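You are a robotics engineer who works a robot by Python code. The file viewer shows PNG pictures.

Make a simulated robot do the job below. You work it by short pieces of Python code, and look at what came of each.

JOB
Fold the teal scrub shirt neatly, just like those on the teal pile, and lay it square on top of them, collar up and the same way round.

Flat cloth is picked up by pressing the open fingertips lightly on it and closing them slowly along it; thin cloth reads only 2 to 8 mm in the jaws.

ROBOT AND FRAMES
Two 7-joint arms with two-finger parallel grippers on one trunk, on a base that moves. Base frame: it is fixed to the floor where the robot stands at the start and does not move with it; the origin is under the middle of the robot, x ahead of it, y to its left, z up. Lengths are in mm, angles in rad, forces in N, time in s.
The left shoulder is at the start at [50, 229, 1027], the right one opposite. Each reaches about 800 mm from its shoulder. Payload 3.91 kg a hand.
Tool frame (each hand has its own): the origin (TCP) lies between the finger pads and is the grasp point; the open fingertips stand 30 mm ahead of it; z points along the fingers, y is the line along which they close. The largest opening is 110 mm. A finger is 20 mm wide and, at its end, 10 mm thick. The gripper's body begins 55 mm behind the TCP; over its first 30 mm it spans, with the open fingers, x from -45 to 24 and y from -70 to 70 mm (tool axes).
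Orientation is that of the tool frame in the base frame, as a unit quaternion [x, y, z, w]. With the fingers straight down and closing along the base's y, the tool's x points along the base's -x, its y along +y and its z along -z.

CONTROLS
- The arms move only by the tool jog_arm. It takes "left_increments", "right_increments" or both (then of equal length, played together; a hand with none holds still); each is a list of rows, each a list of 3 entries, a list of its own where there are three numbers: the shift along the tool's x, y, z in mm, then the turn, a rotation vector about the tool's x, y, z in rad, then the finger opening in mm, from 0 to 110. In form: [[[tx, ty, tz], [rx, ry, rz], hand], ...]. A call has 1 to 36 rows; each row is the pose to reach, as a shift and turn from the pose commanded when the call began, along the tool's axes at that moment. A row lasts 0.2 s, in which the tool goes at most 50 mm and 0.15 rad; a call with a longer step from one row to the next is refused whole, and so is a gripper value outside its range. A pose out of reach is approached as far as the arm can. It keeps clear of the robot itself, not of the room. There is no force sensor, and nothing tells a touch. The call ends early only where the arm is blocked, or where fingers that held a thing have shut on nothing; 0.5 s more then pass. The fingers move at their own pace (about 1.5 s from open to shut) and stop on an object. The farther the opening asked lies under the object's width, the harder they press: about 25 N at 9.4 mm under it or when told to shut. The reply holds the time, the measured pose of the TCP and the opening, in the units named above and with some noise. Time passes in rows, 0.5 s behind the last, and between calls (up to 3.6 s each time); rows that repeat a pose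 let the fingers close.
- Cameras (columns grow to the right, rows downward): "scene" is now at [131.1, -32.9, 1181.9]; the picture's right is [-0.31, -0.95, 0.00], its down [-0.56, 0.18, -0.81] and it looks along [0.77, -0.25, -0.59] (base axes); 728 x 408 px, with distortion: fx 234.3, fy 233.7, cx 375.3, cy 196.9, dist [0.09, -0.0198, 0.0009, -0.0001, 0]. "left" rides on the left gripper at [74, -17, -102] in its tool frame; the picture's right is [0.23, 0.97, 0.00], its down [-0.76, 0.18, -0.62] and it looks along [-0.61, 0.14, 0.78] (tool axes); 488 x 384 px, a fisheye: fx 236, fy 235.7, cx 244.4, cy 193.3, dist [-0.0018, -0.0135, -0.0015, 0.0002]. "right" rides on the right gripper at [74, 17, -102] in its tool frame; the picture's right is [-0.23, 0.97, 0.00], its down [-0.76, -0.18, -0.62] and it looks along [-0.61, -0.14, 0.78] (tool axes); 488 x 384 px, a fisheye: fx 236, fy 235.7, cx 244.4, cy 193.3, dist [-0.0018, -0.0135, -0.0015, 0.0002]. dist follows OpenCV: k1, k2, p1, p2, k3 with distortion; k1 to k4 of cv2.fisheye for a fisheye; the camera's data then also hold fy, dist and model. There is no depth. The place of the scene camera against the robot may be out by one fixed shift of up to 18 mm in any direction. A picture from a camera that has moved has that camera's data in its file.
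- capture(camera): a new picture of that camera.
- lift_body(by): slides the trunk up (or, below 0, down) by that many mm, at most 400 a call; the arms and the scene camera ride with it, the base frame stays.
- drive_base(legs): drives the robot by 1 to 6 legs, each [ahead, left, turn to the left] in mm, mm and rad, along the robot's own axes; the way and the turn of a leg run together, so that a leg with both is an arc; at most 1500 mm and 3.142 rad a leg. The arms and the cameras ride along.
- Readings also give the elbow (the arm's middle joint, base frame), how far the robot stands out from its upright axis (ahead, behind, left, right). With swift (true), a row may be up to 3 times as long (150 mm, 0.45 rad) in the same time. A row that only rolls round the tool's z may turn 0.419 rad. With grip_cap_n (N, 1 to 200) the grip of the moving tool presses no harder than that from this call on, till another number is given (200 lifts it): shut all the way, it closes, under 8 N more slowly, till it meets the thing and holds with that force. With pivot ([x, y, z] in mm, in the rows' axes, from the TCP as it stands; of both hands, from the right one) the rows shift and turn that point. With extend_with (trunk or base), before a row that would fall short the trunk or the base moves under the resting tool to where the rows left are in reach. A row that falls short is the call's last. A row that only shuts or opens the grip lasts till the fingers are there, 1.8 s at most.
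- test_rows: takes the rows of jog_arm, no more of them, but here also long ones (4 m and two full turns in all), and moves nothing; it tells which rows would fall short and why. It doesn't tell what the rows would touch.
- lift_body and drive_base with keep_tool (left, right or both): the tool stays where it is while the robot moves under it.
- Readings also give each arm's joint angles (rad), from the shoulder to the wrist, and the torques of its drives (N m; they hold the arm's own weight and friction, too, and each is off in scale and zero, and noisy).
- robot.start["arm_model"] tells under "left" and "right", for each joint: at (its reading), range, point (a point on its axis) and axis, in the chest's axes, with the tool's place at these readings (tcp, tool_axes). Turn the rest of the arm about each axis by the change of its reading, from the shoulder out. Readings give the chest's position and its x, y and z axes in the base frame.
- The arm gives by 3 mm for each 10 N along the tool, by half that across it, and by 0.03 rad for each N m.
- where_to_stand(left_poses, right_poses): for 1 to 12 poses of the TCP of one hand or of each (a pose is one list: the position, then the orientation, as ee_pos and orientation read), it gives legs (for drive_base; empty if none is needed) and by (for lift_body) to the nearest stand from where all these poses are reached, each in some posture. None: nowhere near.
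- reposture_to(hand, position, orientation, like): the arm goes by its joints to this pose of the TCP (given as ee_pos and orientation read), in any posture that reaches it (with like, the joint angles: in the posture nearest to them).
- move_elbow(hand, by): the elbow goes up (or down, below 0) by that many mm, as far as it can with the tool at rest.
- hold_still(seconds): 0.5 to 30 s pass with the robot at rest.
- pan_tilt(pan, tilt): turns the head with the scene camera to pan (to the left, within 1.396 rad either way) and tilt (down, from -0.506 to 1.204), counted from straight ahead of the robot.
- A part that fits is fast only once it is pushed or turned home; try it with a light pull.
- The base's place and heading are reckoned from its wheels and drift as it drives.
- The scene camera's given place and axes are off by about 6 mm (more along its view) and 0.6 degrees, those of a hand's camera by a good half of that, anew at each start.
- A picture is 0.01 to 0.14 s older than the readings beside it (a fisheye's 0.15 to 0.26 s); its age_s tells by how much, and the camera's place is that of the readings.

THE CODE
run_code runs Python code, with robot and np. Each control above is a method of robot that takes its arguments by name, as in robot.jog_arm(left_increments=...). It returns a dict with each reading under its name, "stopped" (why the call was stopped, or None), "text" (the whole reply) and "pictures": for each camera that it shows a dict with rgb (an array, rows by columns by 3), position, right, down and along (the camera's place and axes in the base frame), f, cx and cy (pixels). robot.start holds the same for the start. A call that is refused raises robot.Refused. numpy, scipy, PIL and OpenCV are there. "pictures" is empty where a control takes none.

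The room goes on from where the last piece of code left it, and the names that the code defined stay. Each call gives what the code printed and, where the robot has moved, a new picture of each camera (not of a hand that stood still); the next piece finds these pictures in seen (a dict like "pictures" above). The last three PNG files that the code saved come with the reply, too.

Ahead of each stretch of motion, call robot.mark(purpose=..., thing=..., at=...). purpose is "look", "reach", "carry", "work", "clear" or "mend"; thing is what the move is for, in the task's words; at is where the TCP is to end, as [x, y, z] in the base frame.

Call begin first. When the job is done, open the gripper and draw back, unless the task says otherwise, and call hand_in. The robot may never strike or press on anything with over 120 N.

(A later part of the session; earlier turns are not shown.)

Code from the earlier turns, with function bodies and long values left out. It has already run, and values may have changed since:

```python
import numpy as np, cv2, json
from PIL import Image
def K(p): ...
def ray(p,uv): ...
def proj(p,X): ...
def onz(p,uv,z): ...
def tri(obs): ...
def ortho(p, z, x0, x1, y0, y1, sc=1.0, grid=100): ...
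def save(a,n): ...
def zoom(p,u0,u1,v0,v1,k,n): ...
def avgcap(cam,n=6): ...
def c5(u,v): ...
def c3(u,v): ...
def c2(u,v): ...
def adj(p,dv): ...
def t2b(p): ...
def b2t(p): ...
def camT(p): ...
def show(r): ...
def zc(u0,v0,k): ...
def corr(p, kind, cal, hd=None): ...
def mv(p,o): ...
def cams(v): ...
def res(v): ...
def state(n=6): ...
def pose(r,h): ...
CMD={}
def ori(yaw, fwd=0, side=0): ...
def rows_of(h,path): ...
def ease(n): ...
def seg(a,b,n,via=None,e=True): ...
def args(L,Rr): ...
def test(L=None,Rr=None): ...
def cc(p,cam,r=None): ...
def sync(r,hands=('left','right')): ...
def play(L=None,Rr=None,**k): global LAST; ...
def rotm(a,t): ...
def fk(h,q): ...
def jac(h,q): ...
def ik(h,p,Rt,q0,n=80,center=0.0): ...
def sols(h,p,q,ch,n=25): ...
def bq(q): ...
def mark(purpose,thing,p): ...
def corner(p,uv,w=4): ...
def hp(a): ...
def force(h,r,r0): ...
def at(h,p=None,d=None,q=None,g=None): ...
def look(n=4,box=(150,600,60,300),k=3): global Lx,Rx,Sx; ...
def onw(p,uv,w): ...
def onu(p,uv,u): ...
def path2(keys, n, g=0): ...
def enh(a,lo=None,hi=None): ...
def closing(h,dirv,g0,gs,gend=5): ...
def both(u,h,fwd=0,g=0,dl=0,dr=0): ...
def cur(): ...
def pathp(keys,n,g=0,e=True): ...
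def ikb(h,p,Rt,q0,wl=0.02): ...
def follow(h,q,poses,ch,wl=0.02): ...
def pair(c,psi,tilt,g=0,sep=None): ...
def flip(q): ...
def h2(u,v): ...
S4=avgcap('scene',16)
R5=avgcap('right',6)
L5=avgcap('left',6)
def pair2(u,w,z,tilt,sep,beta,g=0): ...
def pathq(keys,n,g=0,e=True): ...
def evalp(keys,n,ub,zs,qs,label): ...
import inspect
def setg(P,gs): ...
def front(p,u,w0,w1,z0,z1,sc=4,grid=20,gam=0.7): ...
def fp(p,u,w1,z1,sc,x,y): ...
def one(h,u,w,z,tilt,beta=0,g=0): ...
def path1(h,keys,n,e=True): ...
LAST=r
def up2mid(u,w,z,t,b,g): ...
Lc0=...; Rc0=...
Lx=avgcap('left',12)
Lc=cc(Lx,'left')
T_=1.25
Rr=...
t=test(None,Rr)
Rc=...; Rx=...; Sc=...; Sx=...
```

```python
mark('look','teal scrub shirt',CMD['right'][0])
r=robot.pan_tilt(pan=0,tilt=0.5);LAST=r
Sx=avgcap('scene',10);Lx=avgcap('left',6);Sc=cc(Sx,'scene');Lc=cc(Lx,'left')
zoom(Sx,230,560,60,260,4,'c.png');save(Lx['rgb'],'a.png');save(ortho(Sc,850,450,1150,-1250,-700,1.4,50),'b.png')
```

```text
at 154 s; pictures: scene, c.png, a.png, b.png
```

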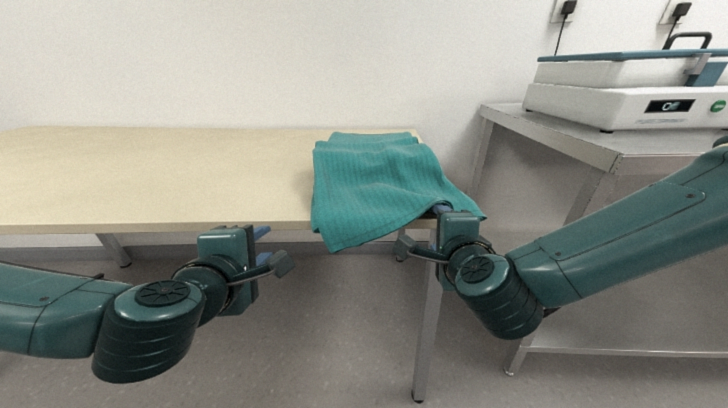

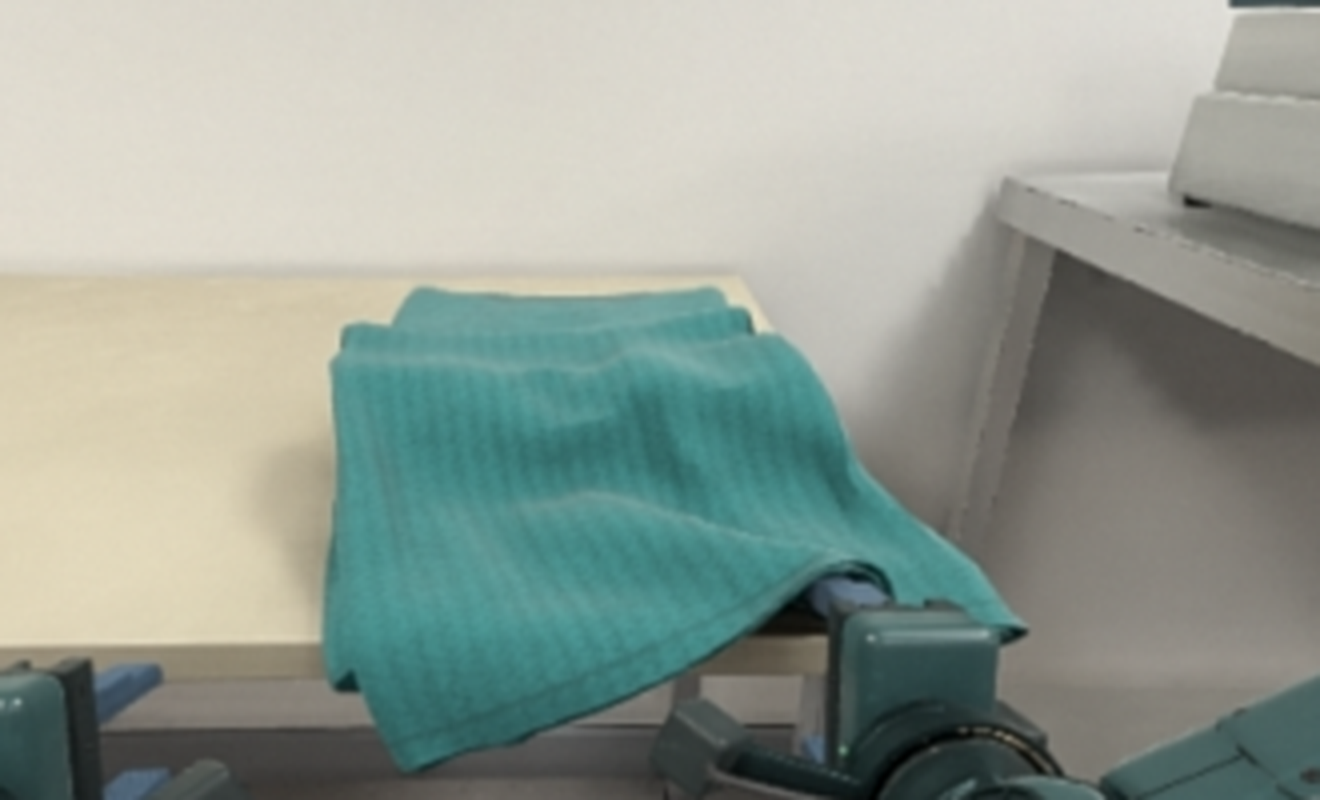

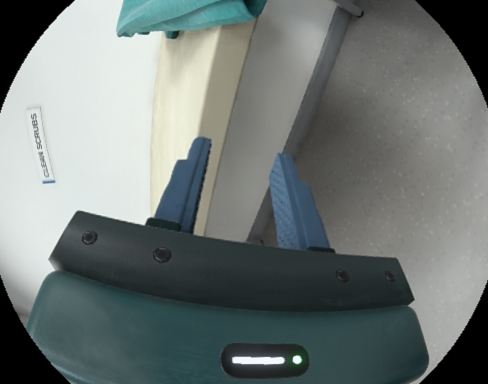

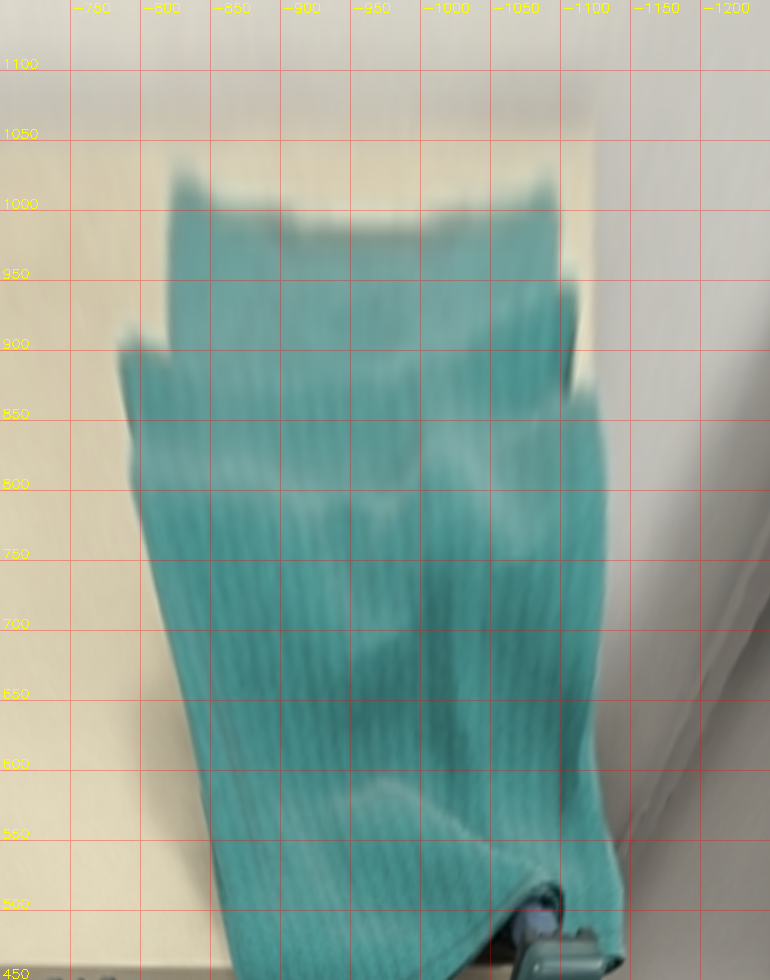

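```python
Rr=path1('right',[up2mid(538,-1087,818,T_,0,70),up2mid(538,-1040,820,T_,0,70),up2mid(536,-980,820,T_,0,70)],10)
t=test(None,Rr)
if 'every row' in t['text']:
    mark('mend','teal scrub shirt',Rr[-1][0])
    r0=LAST;r=play(None,Rr);print(force('right',r,r0))
    Rx=avgcap('right',8);Sx=avgcap('scene',8);Sc=cc(Sx,'scene');Rc=cc(Rx,'right');print(Rc['position'])
    zoom(Sx,230,560,100,300,4,'c.png');save(front(Rc,520,-1080,-880,740,860,6,gam=0.6),'b.png');save(front(Sc,510,-1190,-760,730,870,3,gam=0.6),'a.png')
```

```text
every row is in reach
stopped None t 156.3 base [-124.0, -945.2, -0.155] chest [-121.4, -944.3, 889.1] out [520.0, 300.0, 530.0, 340.0]
left [ 465.5 -770.7  784.5] z [ 0.93  0.   -0.37] y [-0.37 -0.   -0.93] w 39.6 q [ 2.03  0.89 -2.22  2.51 -2.86  1.41  0.36] el [ 262. -494.  970.]
right [ 497.3 -980.7  802.5] z [ 0.95 -0.   -0.31] y [ 0.31 -0.    0.95] w 68.8 q [ 2.12  0.18 -2.15  2.15 -2.53  1.49  0.67] el [  332. -1222.  1041.]
[-1.6  2.  -1.6]
[ 405.336 -907.223  848.677]
at 157 s; pictures: scene, right, c.png, b.png, a.png
```

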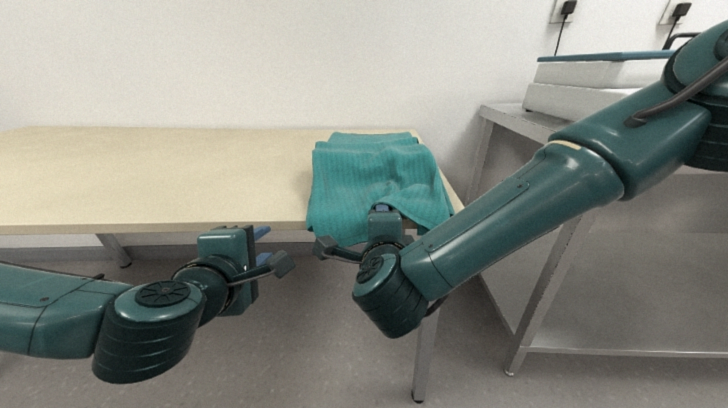

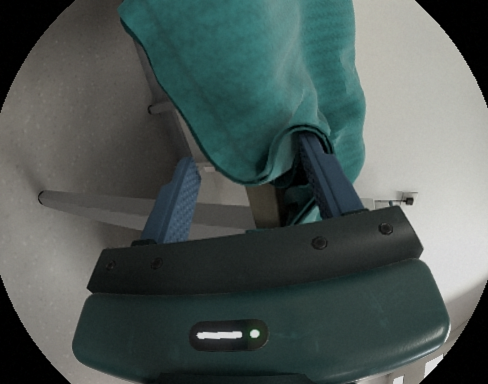

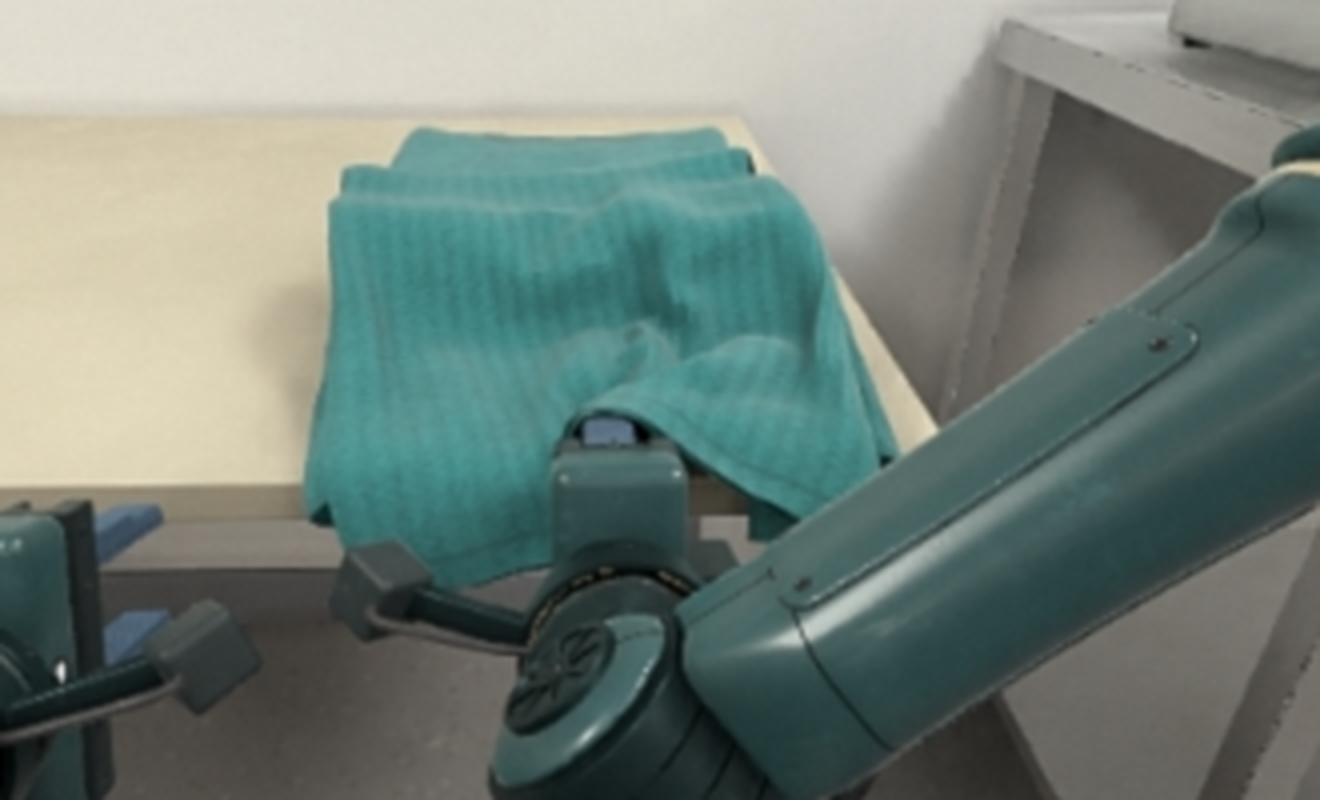

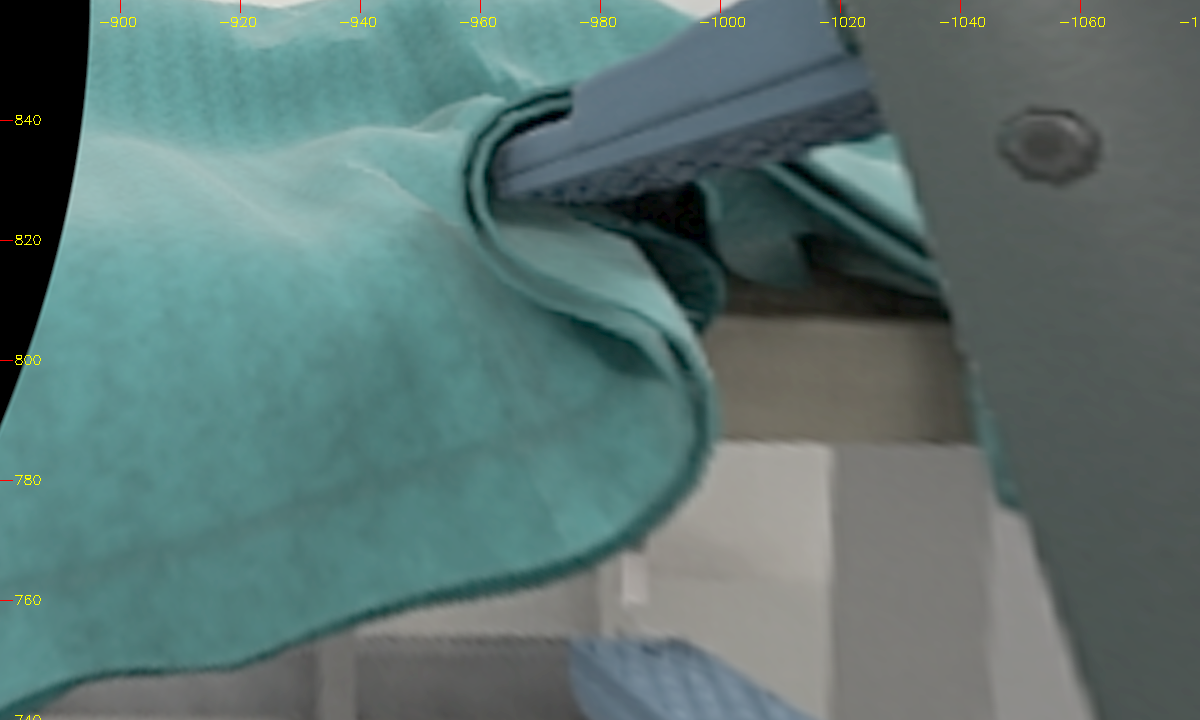

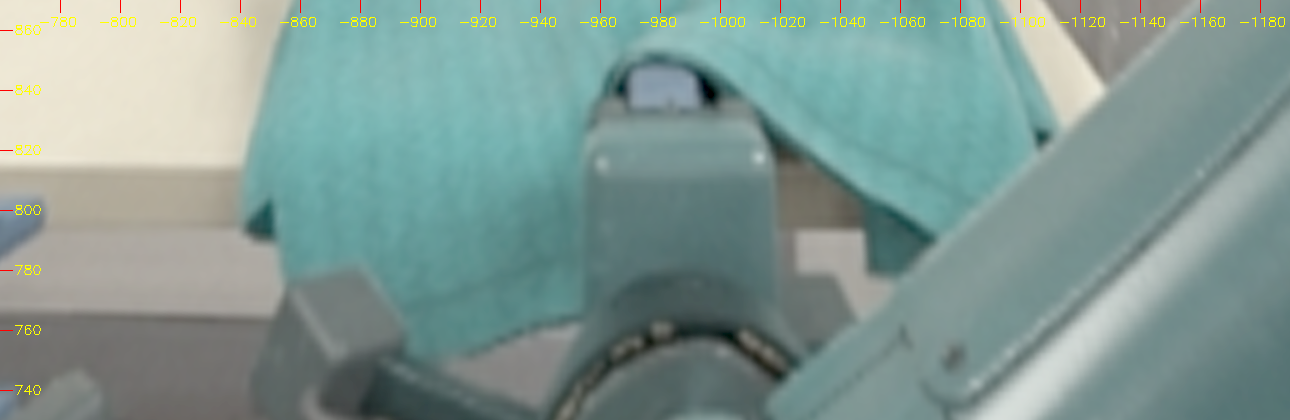

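```python
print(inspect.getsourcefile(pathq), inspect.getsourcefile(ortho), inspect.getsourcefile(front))
print(robot.start.keys())
print({k:v for k,v in robot.start.items() if k in('stands out','chest position','robot x, y, heading')})
print(LAST['text'][-900:])
```

```text
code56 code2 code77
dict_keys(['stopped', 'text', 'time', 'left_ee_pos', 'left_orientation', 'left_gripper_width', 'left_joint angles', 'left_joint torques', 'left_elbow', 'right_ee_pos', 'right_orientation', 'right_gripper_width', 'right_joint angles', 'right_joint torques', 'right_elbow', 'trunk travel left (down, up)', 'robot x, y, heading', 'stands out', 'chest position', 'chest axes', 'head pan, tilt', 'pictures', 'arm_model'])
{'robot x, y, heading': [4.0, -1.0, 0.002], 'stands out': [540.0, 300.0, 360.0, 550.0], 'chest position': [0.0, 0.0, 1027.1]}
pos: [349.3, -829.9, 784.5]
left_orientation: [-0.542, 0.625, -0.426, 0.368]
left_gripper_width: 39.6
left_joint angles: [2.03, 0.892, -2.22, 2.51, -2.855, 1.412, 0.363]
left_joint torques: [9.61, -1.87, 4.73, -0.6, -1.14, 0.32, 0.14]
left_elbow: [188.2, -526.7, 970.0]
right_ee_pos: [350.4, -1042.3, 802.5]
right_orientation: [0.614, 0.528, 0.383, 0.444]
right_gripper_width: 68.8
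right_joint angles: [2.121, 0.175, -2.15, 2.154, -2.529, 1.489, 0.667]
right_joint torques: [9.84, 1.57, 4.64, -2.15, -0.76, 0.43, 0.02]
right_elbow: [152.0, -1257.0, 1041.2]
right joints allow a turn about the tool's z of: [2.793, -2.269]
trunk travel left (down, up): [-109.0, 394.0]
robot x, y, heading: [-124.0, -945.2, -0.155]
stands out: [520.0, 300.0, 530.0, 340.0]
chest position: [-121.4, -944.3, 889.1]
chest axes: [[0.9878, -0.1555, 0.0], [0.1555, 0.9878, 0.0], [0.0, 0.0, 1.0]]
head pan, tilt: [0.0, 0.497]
at 157 s; pictures: none, as the robot has not moved
```

```python
ims=[]
for n_ in ['L0','R0','L1','R1','L4','R4','L5','R5']:
    p=globals().get(n_)
    if isinstance(p,dict) and 'rgb' in p:
        im_=np.ascontiguousarray(p['rgb'].copy());cv2.putText(im_,n_,(5,20),0,0.7,(255,255,0),2);ims.append(im_);print(n_,b2t(p['position']).round())
for k in('left','right'):
    im_=np.ascontiguousarray(robot.start['pictures'][k]['rgb'].copy());ims.append(im_)
while len(ims)%3: ims.append(np.zeros_like(ims[0]))
save(np.vstack([np.hstack(ims[i:i+3]) for i in range(0,len(ims),3)]),'a.png')
save(robot.start['pictures']['scene']['rgb'],'b.png')
save(S4['rgb'],'c.png')
```

```text
L0 [ 403.  151. 1225.]
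R0 [ 325. -258. 1142.]
L1 [ 667.    7. 1375.]
R1 [ 528. -385. 1292.]
L4 [ 719. -565. 1324.]
R4 [ 719. -657. 1330.]
L5 [ 721. -907. 1323.]
R5 [ 722. -999. 1329.]
at 157 s; pictures: a.png, b.png, c.png
```

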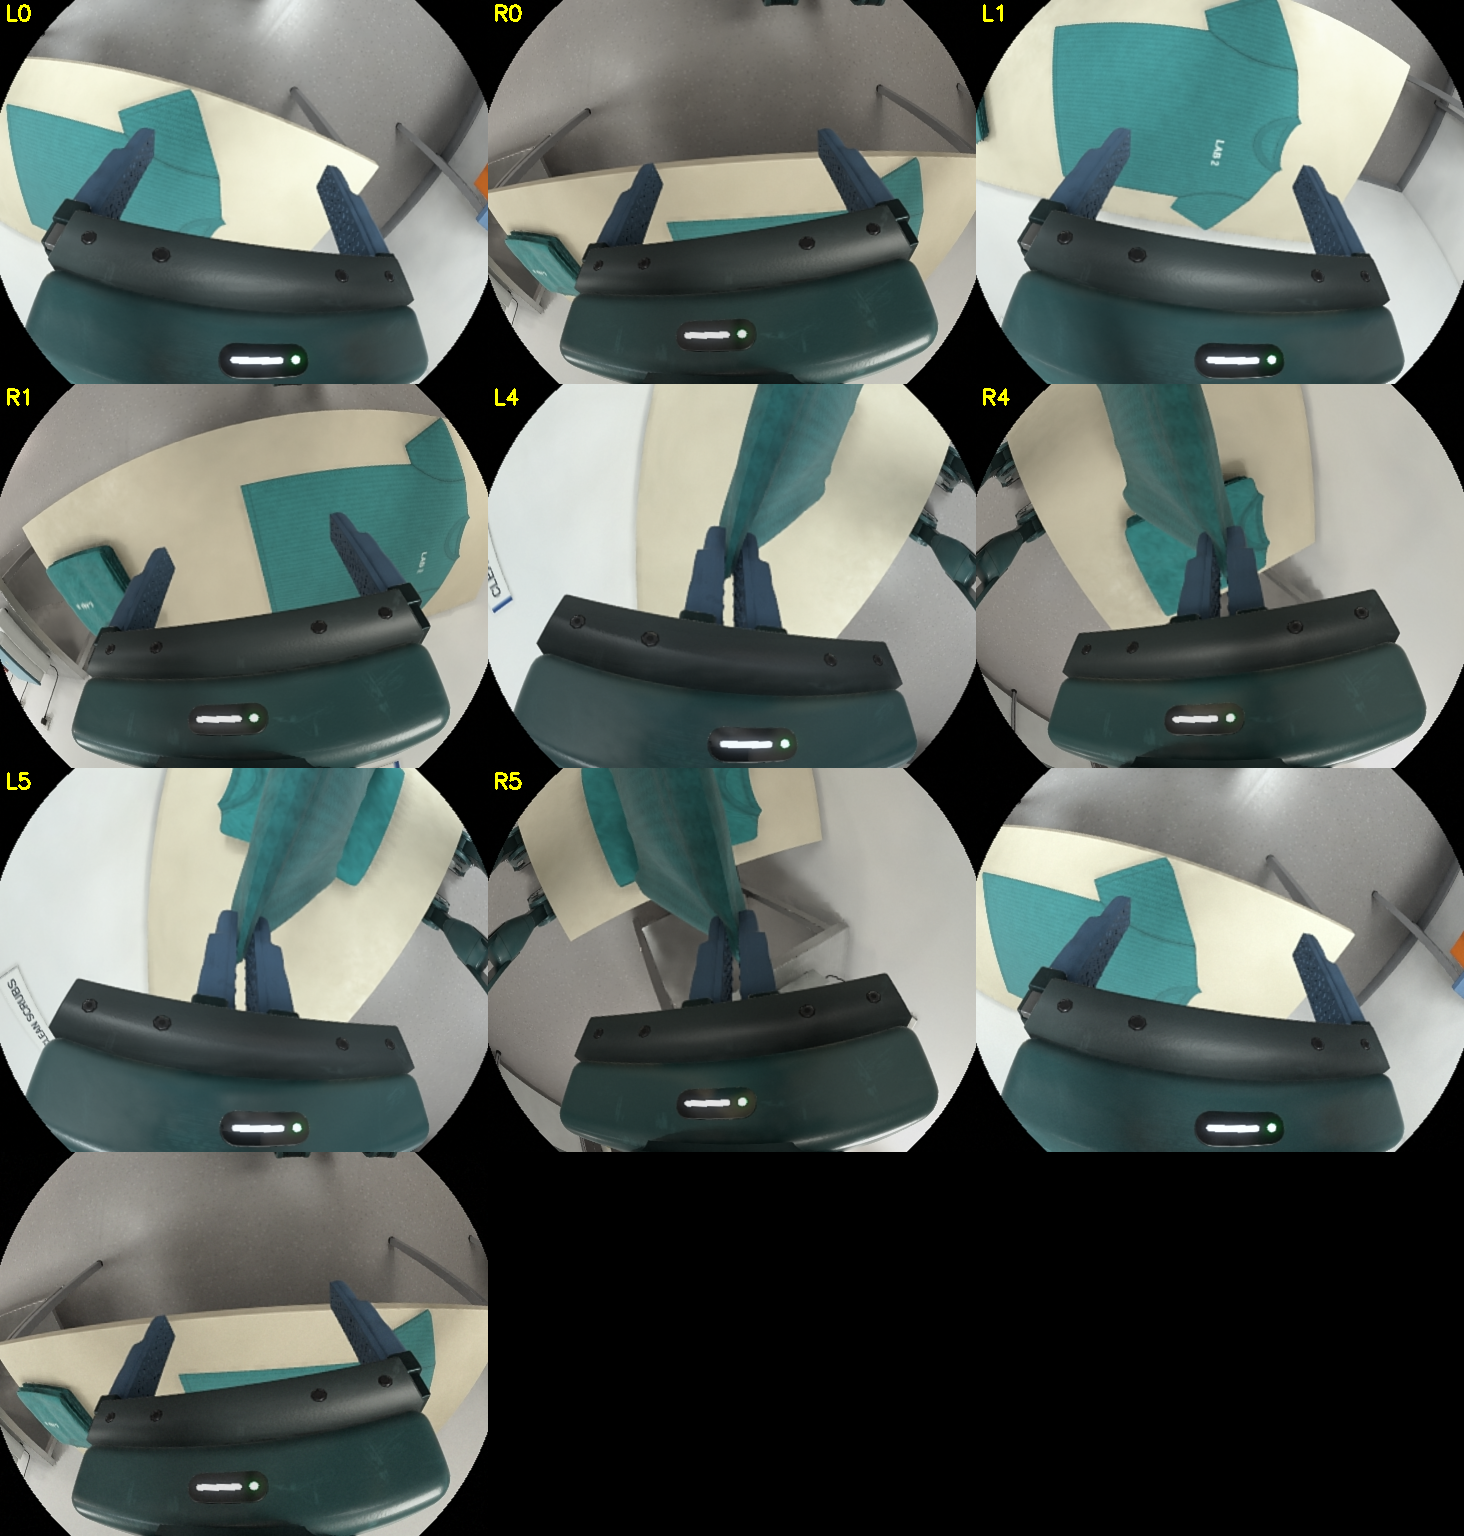

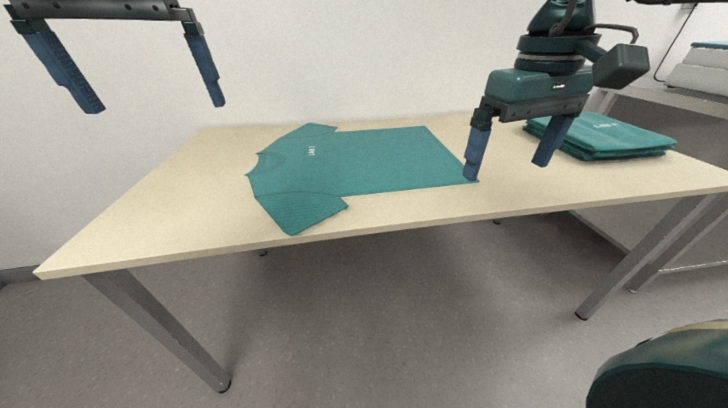

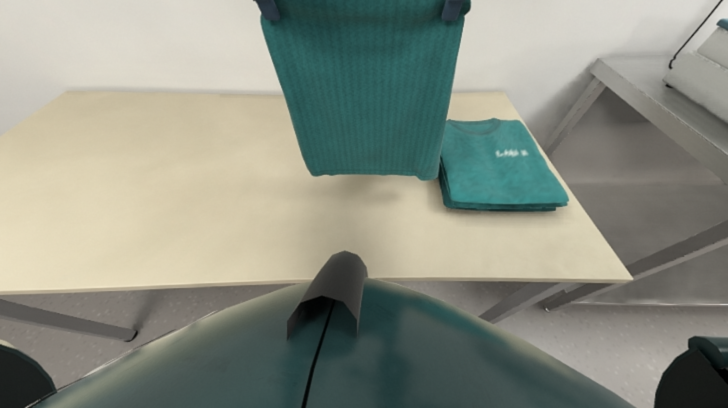

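```python
def cut(p,u0,u1,v0,v1,k):
    return np.array(Image.fromarray((((p['rgb'][v0:v1,u0:u1]/255.)**0.6)*255).astype(np.uint8)).resize(((u1-u0)*k,(v1-v0)*k),Image.LANCZOS))
save(np.hstack([cut(L5,388,488,40,260,5),cut(R5,0,100,40,260,5)]),'a.png')
L5c=cc(L5,'left');R5c=cc(R5,'right')
for nm,c_,pts_ in (('L',L5c,[(450,140),(470,170),(485,200),(470,90)]),('R',R5c,[(50,140),(25,170),(3,200),(20,90)])):
    for uv in pts_:
        d_=ray(c_,np.array(uv,float))[0];print(nm,uv,[(c_['position']+d_*(z-c_['position'][2])/d_[2]).round().tolist() for z in (0,300,600,790)])
```

```text
L (450, 140) [[113.0, -851.0, 0.0], [251.0, -863.0, 300.0], [389.0, -875.0, 600.0], [477.0, -883.0, 790.0]]
L (470, 170) [[-115.0, -784.0, 0.0], [75.0, -811.0, 300.0], [265.0, -838.0, 600.0], [385.0, -856.0, 790.0]]
L (485, 200) [[-360.0, -701.0, 0.0], [-115.0, -747.0, 300.0], [131.0, -793.0, 600.0], [286.0, -823.0, 790.0]]
L (470, 90) [[125.0, -1175.0, 0.0], [261.0, -1113.0, 300.0], [396.0, -1052.0, 600.0], [481.0, -1013.0, 790.0]]
R (50, 140) [[164.0, -1111.0, 0.0], [290.0, -1086.0, 300.0], [416.0, -1061.0, 600.0], [495.0, -1045.0, 790.0]]
R (25, 170) [[-89.0, -1169.0, 0.0], [94.0, -1130.0, 300.0], [277.0, -1092.0, 600.0], [392.0, -1068.0, 790.0]]
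R (3, 200) [[-386.0, -1228.0, 0.0], [-136.0, -1176.0, 300.0], [114.0, -1125.0, 600.0], [272.0, -1092.0, 790.0]]
R (20, 90) [[115.0, -752.0, 0.0], [252.0, -807.0, 300.0], [389.0, -863.0, 600.0], [475.0, -899.0, 790.0]]
at 157 s; pictures: a.png
```

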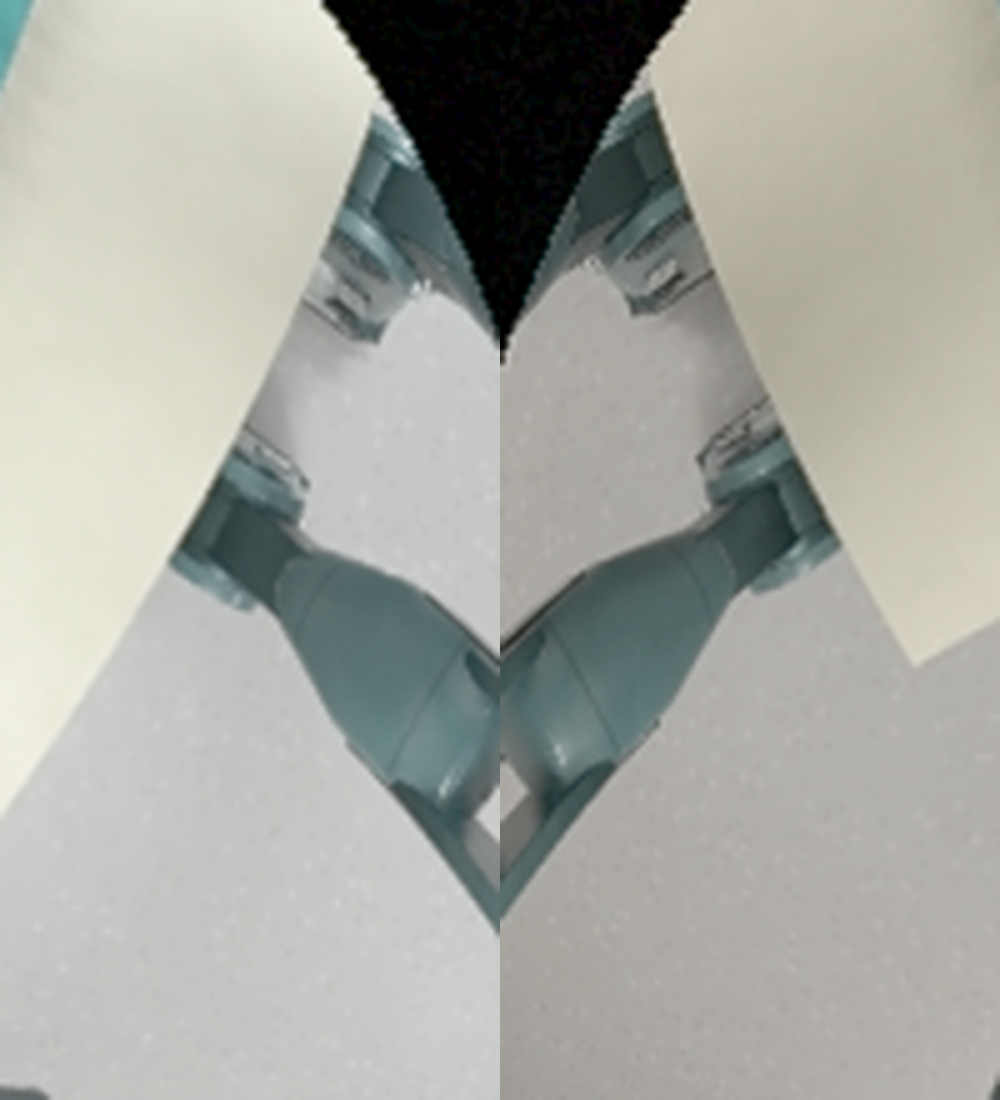

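```python
Rr=path1('right',[up2mid(536,-980,820,T_,0,70),up2mid(515,-984,812,T_,0,66),up2mid(486,-995,808,T_,0,62),up2mid(484,-1030,812,T_,0,60),up2mid(490,-1058,815,T_,0,60)],12)
t=test(None,Rr)
if 'every row' in t['text']:
    mark('mend','teal scrub shirt',Rr[-1][0])
    r0=LAST;r=play(None,Rr)
    Rx=avgcap('right',8);Sx=avgcap('scene',8);Sc=cc(Sx,'scene');Rc=cc(Rx,'right');print(Rc['position'])
    zoom(Sx,230,560,100,300,4,'c.png');save(front(Rc,510,-1160,-960,730,850,6,gam=0.6),'b.png');save(front(Sc,510,-1190,-760,700,870,3,gam=0.6),'a.png')
```

```text
every row is in reach
stopped None t 159.4 base [-124.0, -945.2, -0.155] chest [-121.2, -944.3, 888.8] out [490.0, 300.0, 530.0, 400.0]
left [ 465.5 -770.6  784.5] z [ 0.93  0.   -0.37] y [-0.37 -0.   -0.93] w 39.6 q [ 2.03  0.89 -2.22  2.51 -2.86  1.41  0.36] el [ 262. -494.  970.]
right [  451.9 -1058.3   802.4] z [ 0.95 -0.01 -0.31] y [ 0.31 -0.    0.95] w 59.8 q [ 2.21  0.38 -2.27  2.45 -2.63  1.54  0.74] el [  306. -1285.  1054.]
[ 360.277 -984.139  848.376]
at 159 s; pictures: scene, right, c.png, b.png, a.png
```

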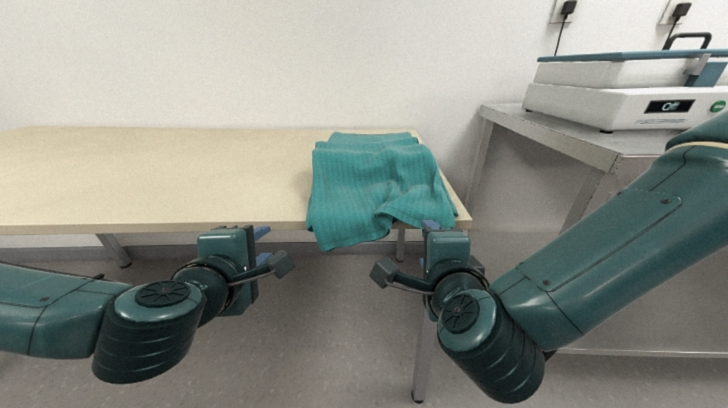

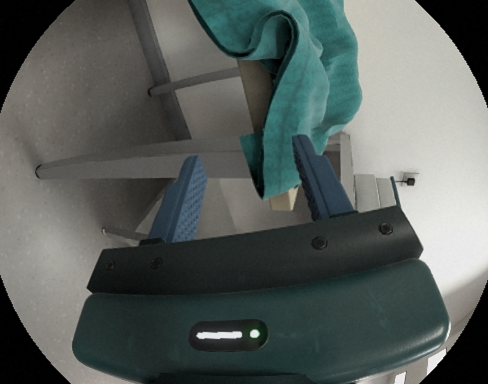

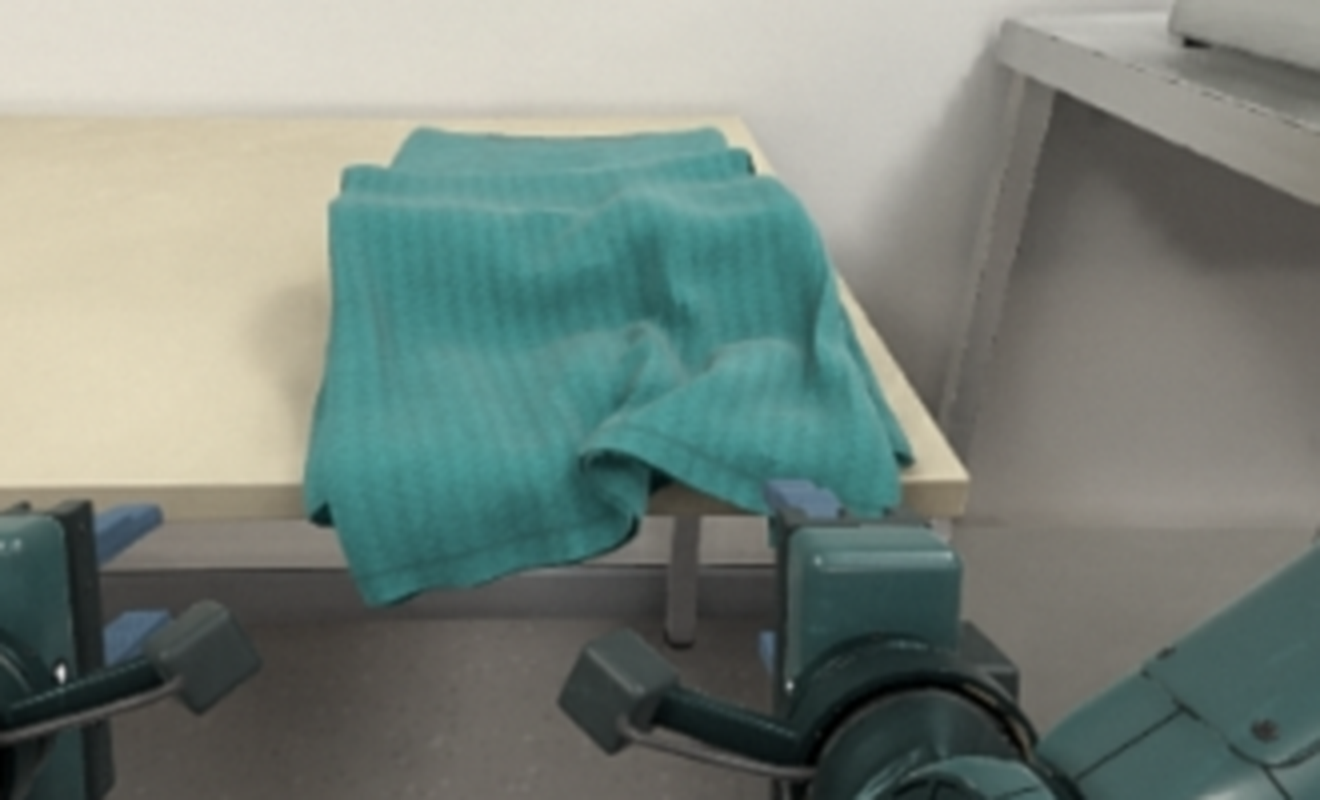

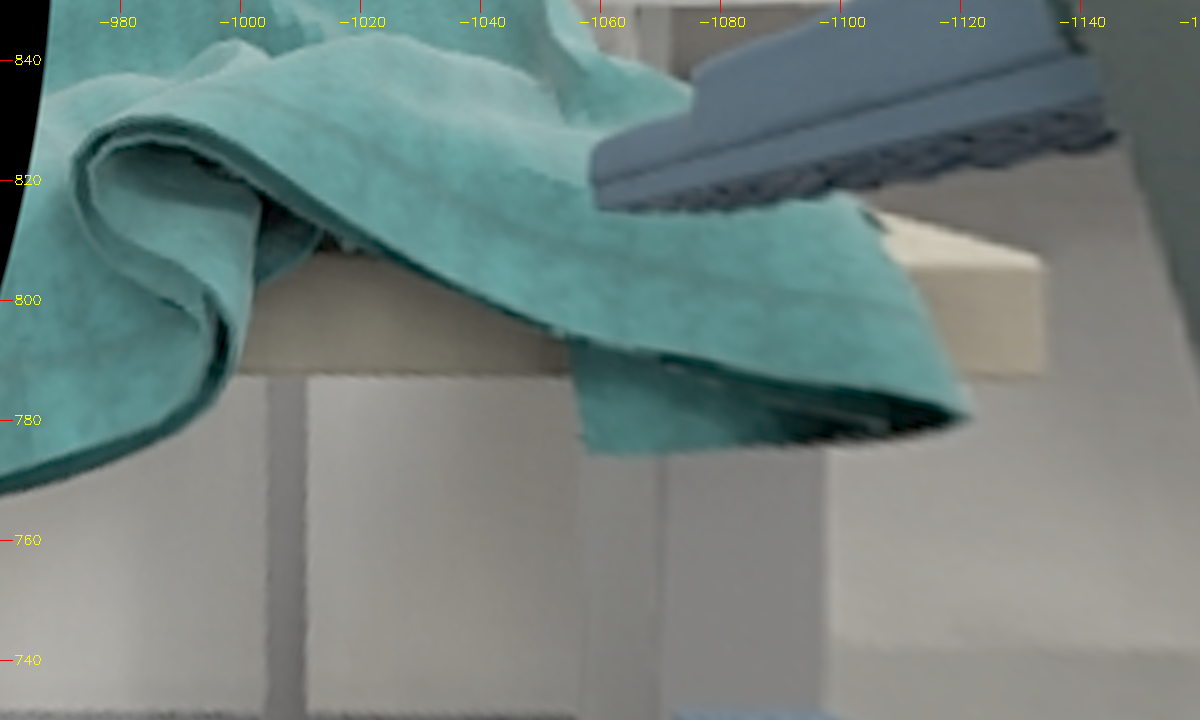

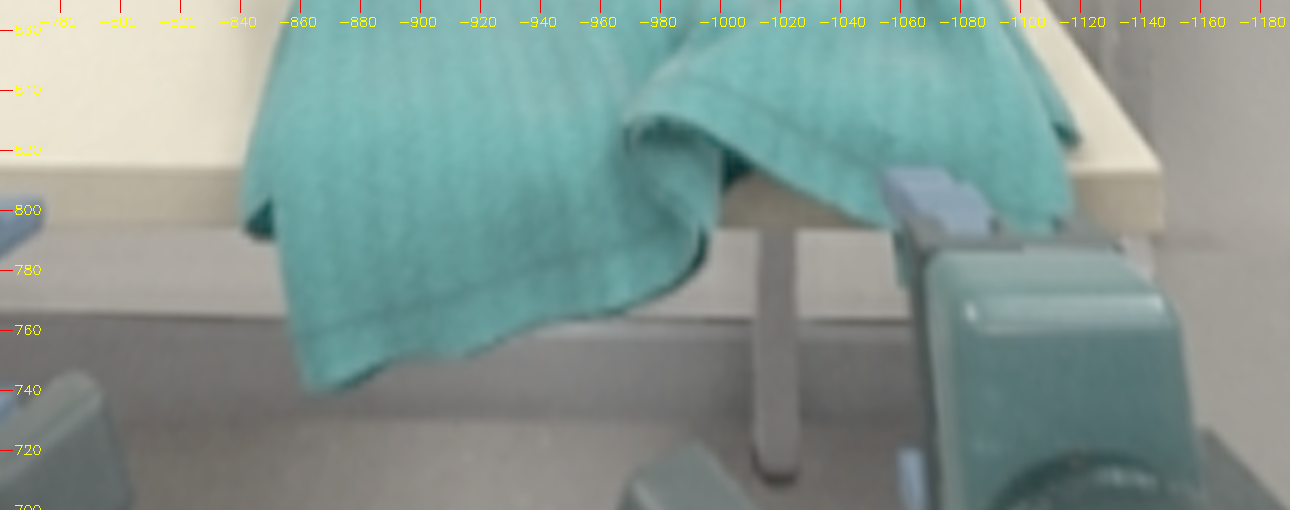

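```python
RcA=Rc
Rr=path1('right',[up2mid(490,-1058,815,T_,0,60),up2mid(489,-1064,790,T_,0,50),up2mid(490,-1066,771,T_,0,44)],6)
t=test(None,Rr)
if 'every row' in t['text']:
    mark('mend','teal scrub shirt',Rr[-1][0])
    r0=LAST;r=play(None,Rr)
    Rx=avgcap('right',10);Rc=cc(Rx,'right');print(Rc['position'])
    save(np.vstack([front(RcA,510,-1160,-960,750,830,6,gam=0.6),front(Rc,510,-1160,-960,750,830,6,gam=0.6)]),'b.png')
```

```text
every row is in reach
stopped None t 161.0 base [-124.0, -945.2, -0.155] chest [-121.2, -944.3, 888.8] out [490.0, 300.0, 530.0, 400.0]
left [ 465.5 -770.7  784.5] z [ 0.93  0.   -0.37] y [-0.37 -0.   -0.93] w 39.6 q [ 2.03  0.89 -2.22  2.51 -2.86  1.41  0.36] el [ 262. -494.  970.]
right [  455.1 -1066.    766.5] z [ 0.95 -0.01 -0.31] y [ 0.31 -0.    0.95] w 43.9 q [ 2.11  0.36 -2.35  2.43 -2.76  1.58  0.79] el [  323. -1281.  1028.]
[ 363.217 -991.796  812.175]
at 161 s; pictures: scene, right, b.png
```

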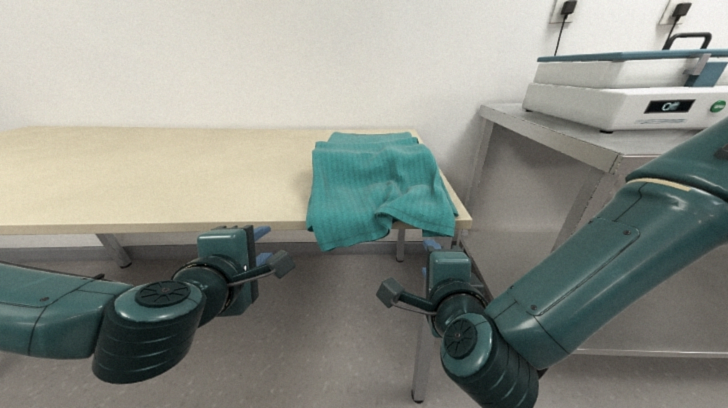

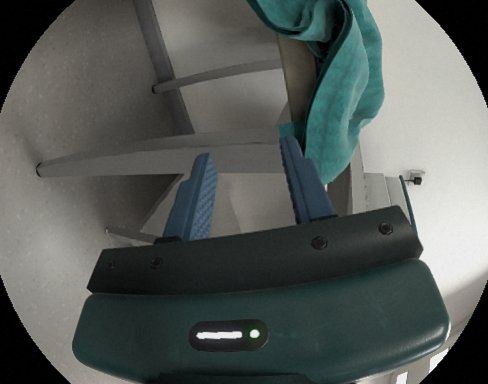

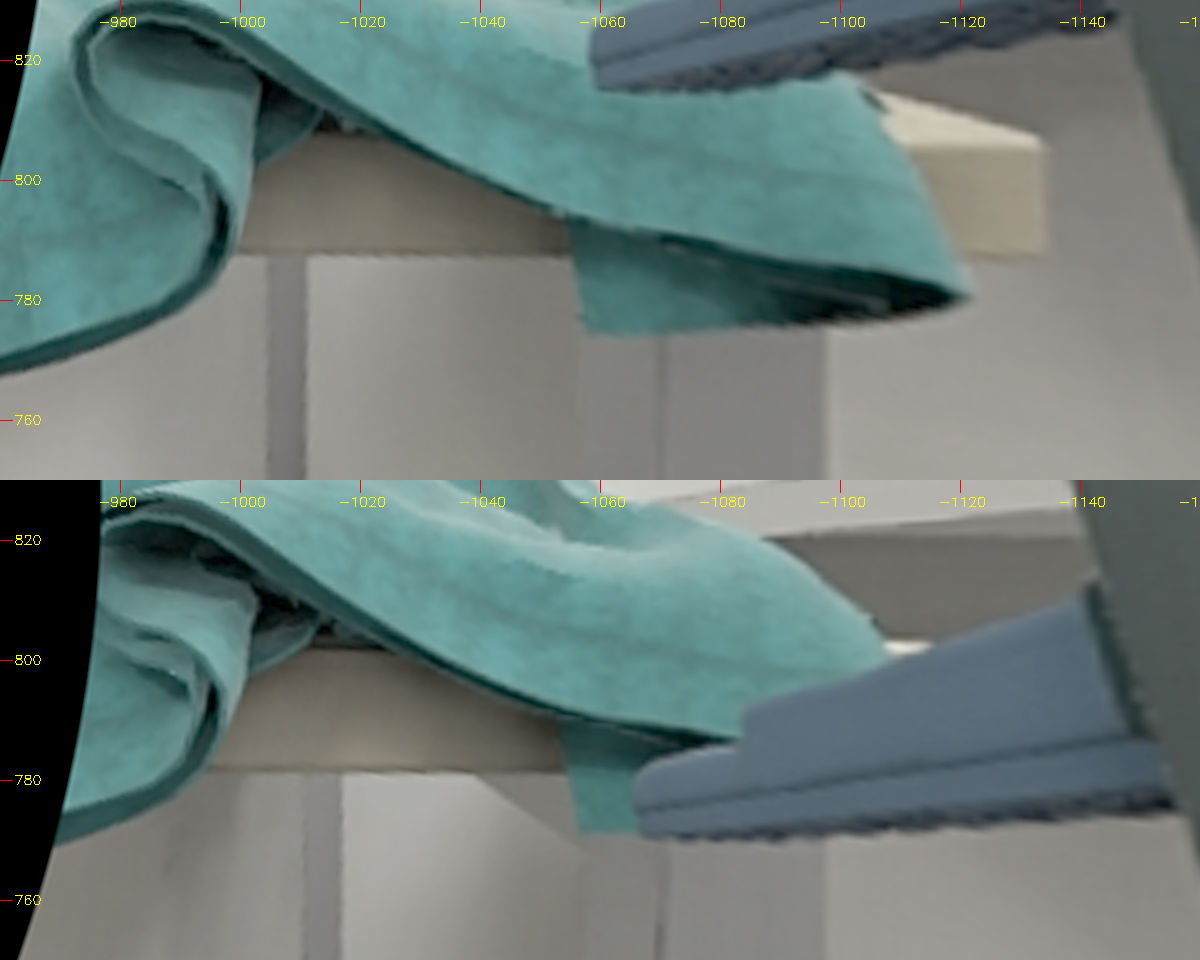

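```python
W_=-1066
Rr=path1('right',[up2mid(490,W_,771,T_,0,44),up2mid(504,W_,767,T_,0,44),up2mid(513,W_,769,T_,0,46),up2mid(518,W_,784,T_,0,52),up2mid(523,W_,804,T_,0,62),up2mid(533,W_,813,T_,0,68),up2mid(543,W_,816,T_,0,68)],12)
t=test(None,Rr)
if 'every row' in t['text']:
    mark('mend','teal scrub shirt',Rr[-1][0])
    r0=LAST;r=play(None,Rr);print(force('right',r,r0))
    Rx=avgcap('right',8);Sx=avgcap('scene',6);Sc=cc(Sx,'scene');Rc=cc(Rx,'right');print(Rc['position'])
    zoom(Sx,230,560,100,300,4,'c.png');save(front(Rc,515,-1160,-980,730,850,6,gam=0.6),'b.png')
```

```text
every row is in reach
stopped None t 163.8 base [-124.0, -945.2, -0.155] chest [-121.2, -944.3, 888.3] out [530.0, 300.0, 530.0, 410.0]
left [ 465.5 -770.6  784.5] z [ 0.93  0.   -0.37] y [-0.37 -0.   -0.93] w 39.6 q [ 2.03  0.89 -2.22  2.51 -2.85  1.41  0.36] el [ 262. -494.  970.]
right [  504.2 -1066.5   800.1] z [ 0.95 -0.01 -0.31] y [ 0.31 -0.01  0.95] w 66.9 q [ 2.2   0.42 -2.33  2.3  -2.69  1.38  0.67] el [  304. -1298.  1048.]
[-4.3 -2.  -0.4]
[ 412.501 -992.278  846.176]
at 164 s; pictures: scene, right, c.png, b.png
```

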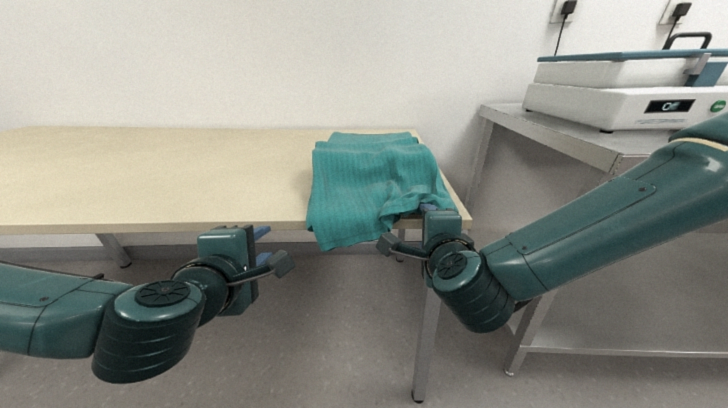

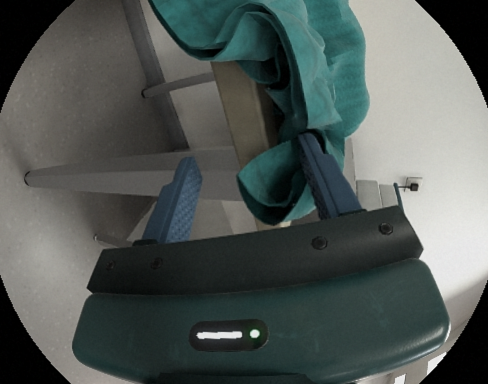

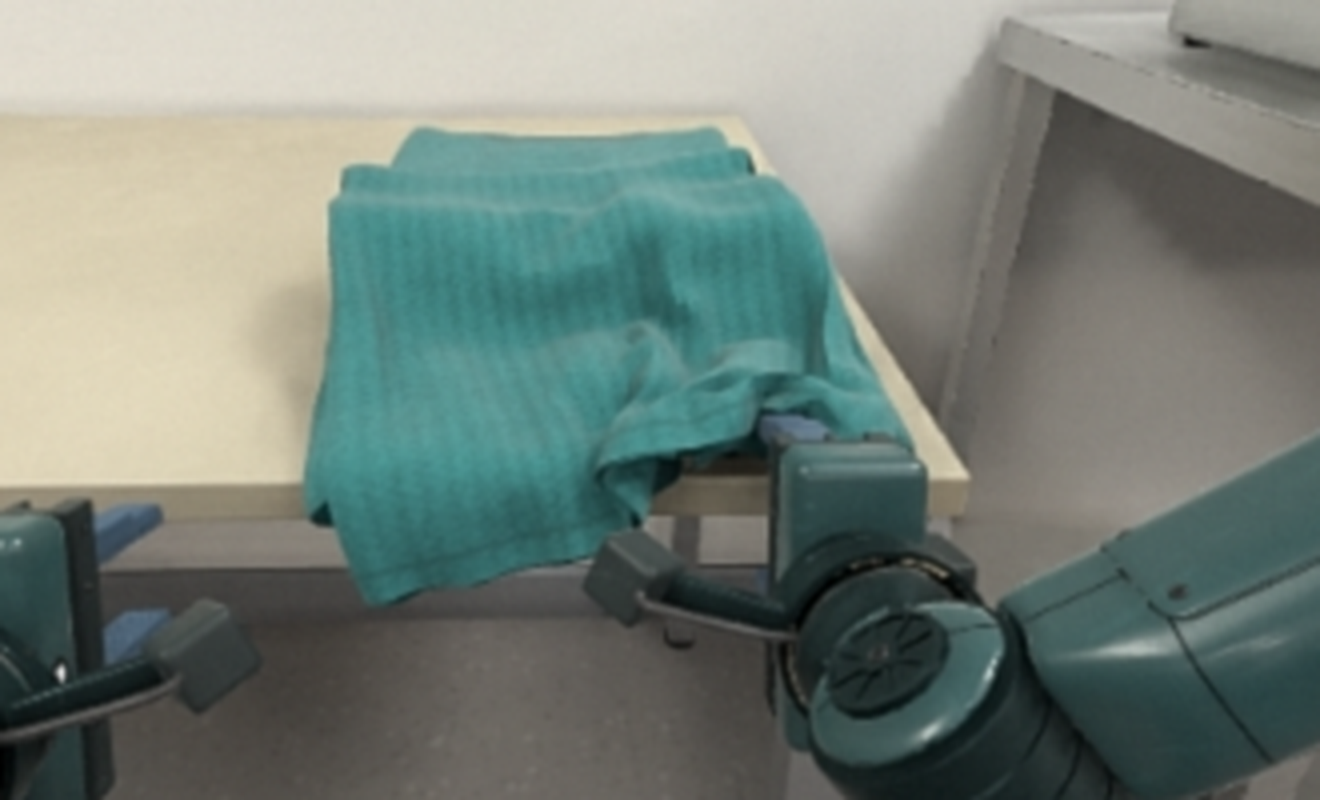

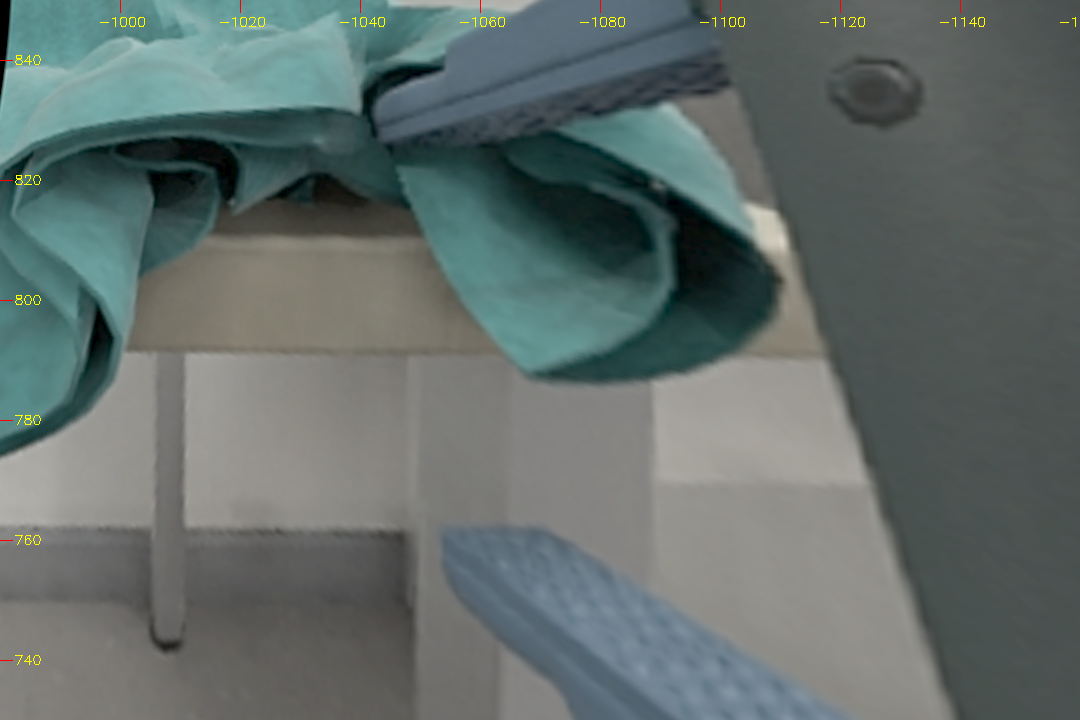

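```python
def low2mid(u,w,z,t,b,g,gc=None): 
    return (u+g/2*np.cos(t),w,z+g/2*np.sin(t),t,b,g)
Rr=[one('right',*low2mid(u_,-1068,z_,T_,0,g_)) for u_,z_,g_ in ((521.5,759,60),(521.5,768,51),(521.5,777,41),(521,786,31),(520.5,794,21),(520,800,11),(519.5,802,3))]
Rr[-1][2]=0;Rr+=[Rr[-1]]
t=test(None,Rr)
if 'every row' in t['text']:
    mark('mend','teal scrub shirt',Rr[-1][0])
    r0=LAST;r=play(None,Rr);print(force('right',r,r0))
    Rx=avgcap('right',8);Sx=avgcap('scene',6);Sc=cc(Sx,'scene');Rc=cc(Rx,'right');print(Rc['position'])
    save(front(Rc,515,-1160,-980,750,860,6,gam=0.6),'b.png')
```

```text
every row is in reach
stopped None t 165.8 base [-124.0, -945.2, -0.155] chest [-121.2, -944.3, 888.9] out [510.0, 300.0, 530.0, 420.0]
left [ 465.5 -770.7  784.4] z [ 0.93  0.   -0.37] y [-0.37 -0.   -0.93] w 39.6 q [ 2.03  0.89 -2.22  2.51 -2.86  1.41  0.36] el [ 263. -494.  970.]
right [  491.9 -1068.5   819. ] z [ 0.95 -0.01 -0.31] y [ 0.31 -0.    0.95] w 4.2 q [ 2.27  0.44 -2.31  2.35 -2.64  1.38  0.65] el [  290. -1304.  1062.]
[-2.7 -2.   2.1]
[ 400.274 -994.367  865.276]
at 166 s; pictures: scene, right, b.png
```

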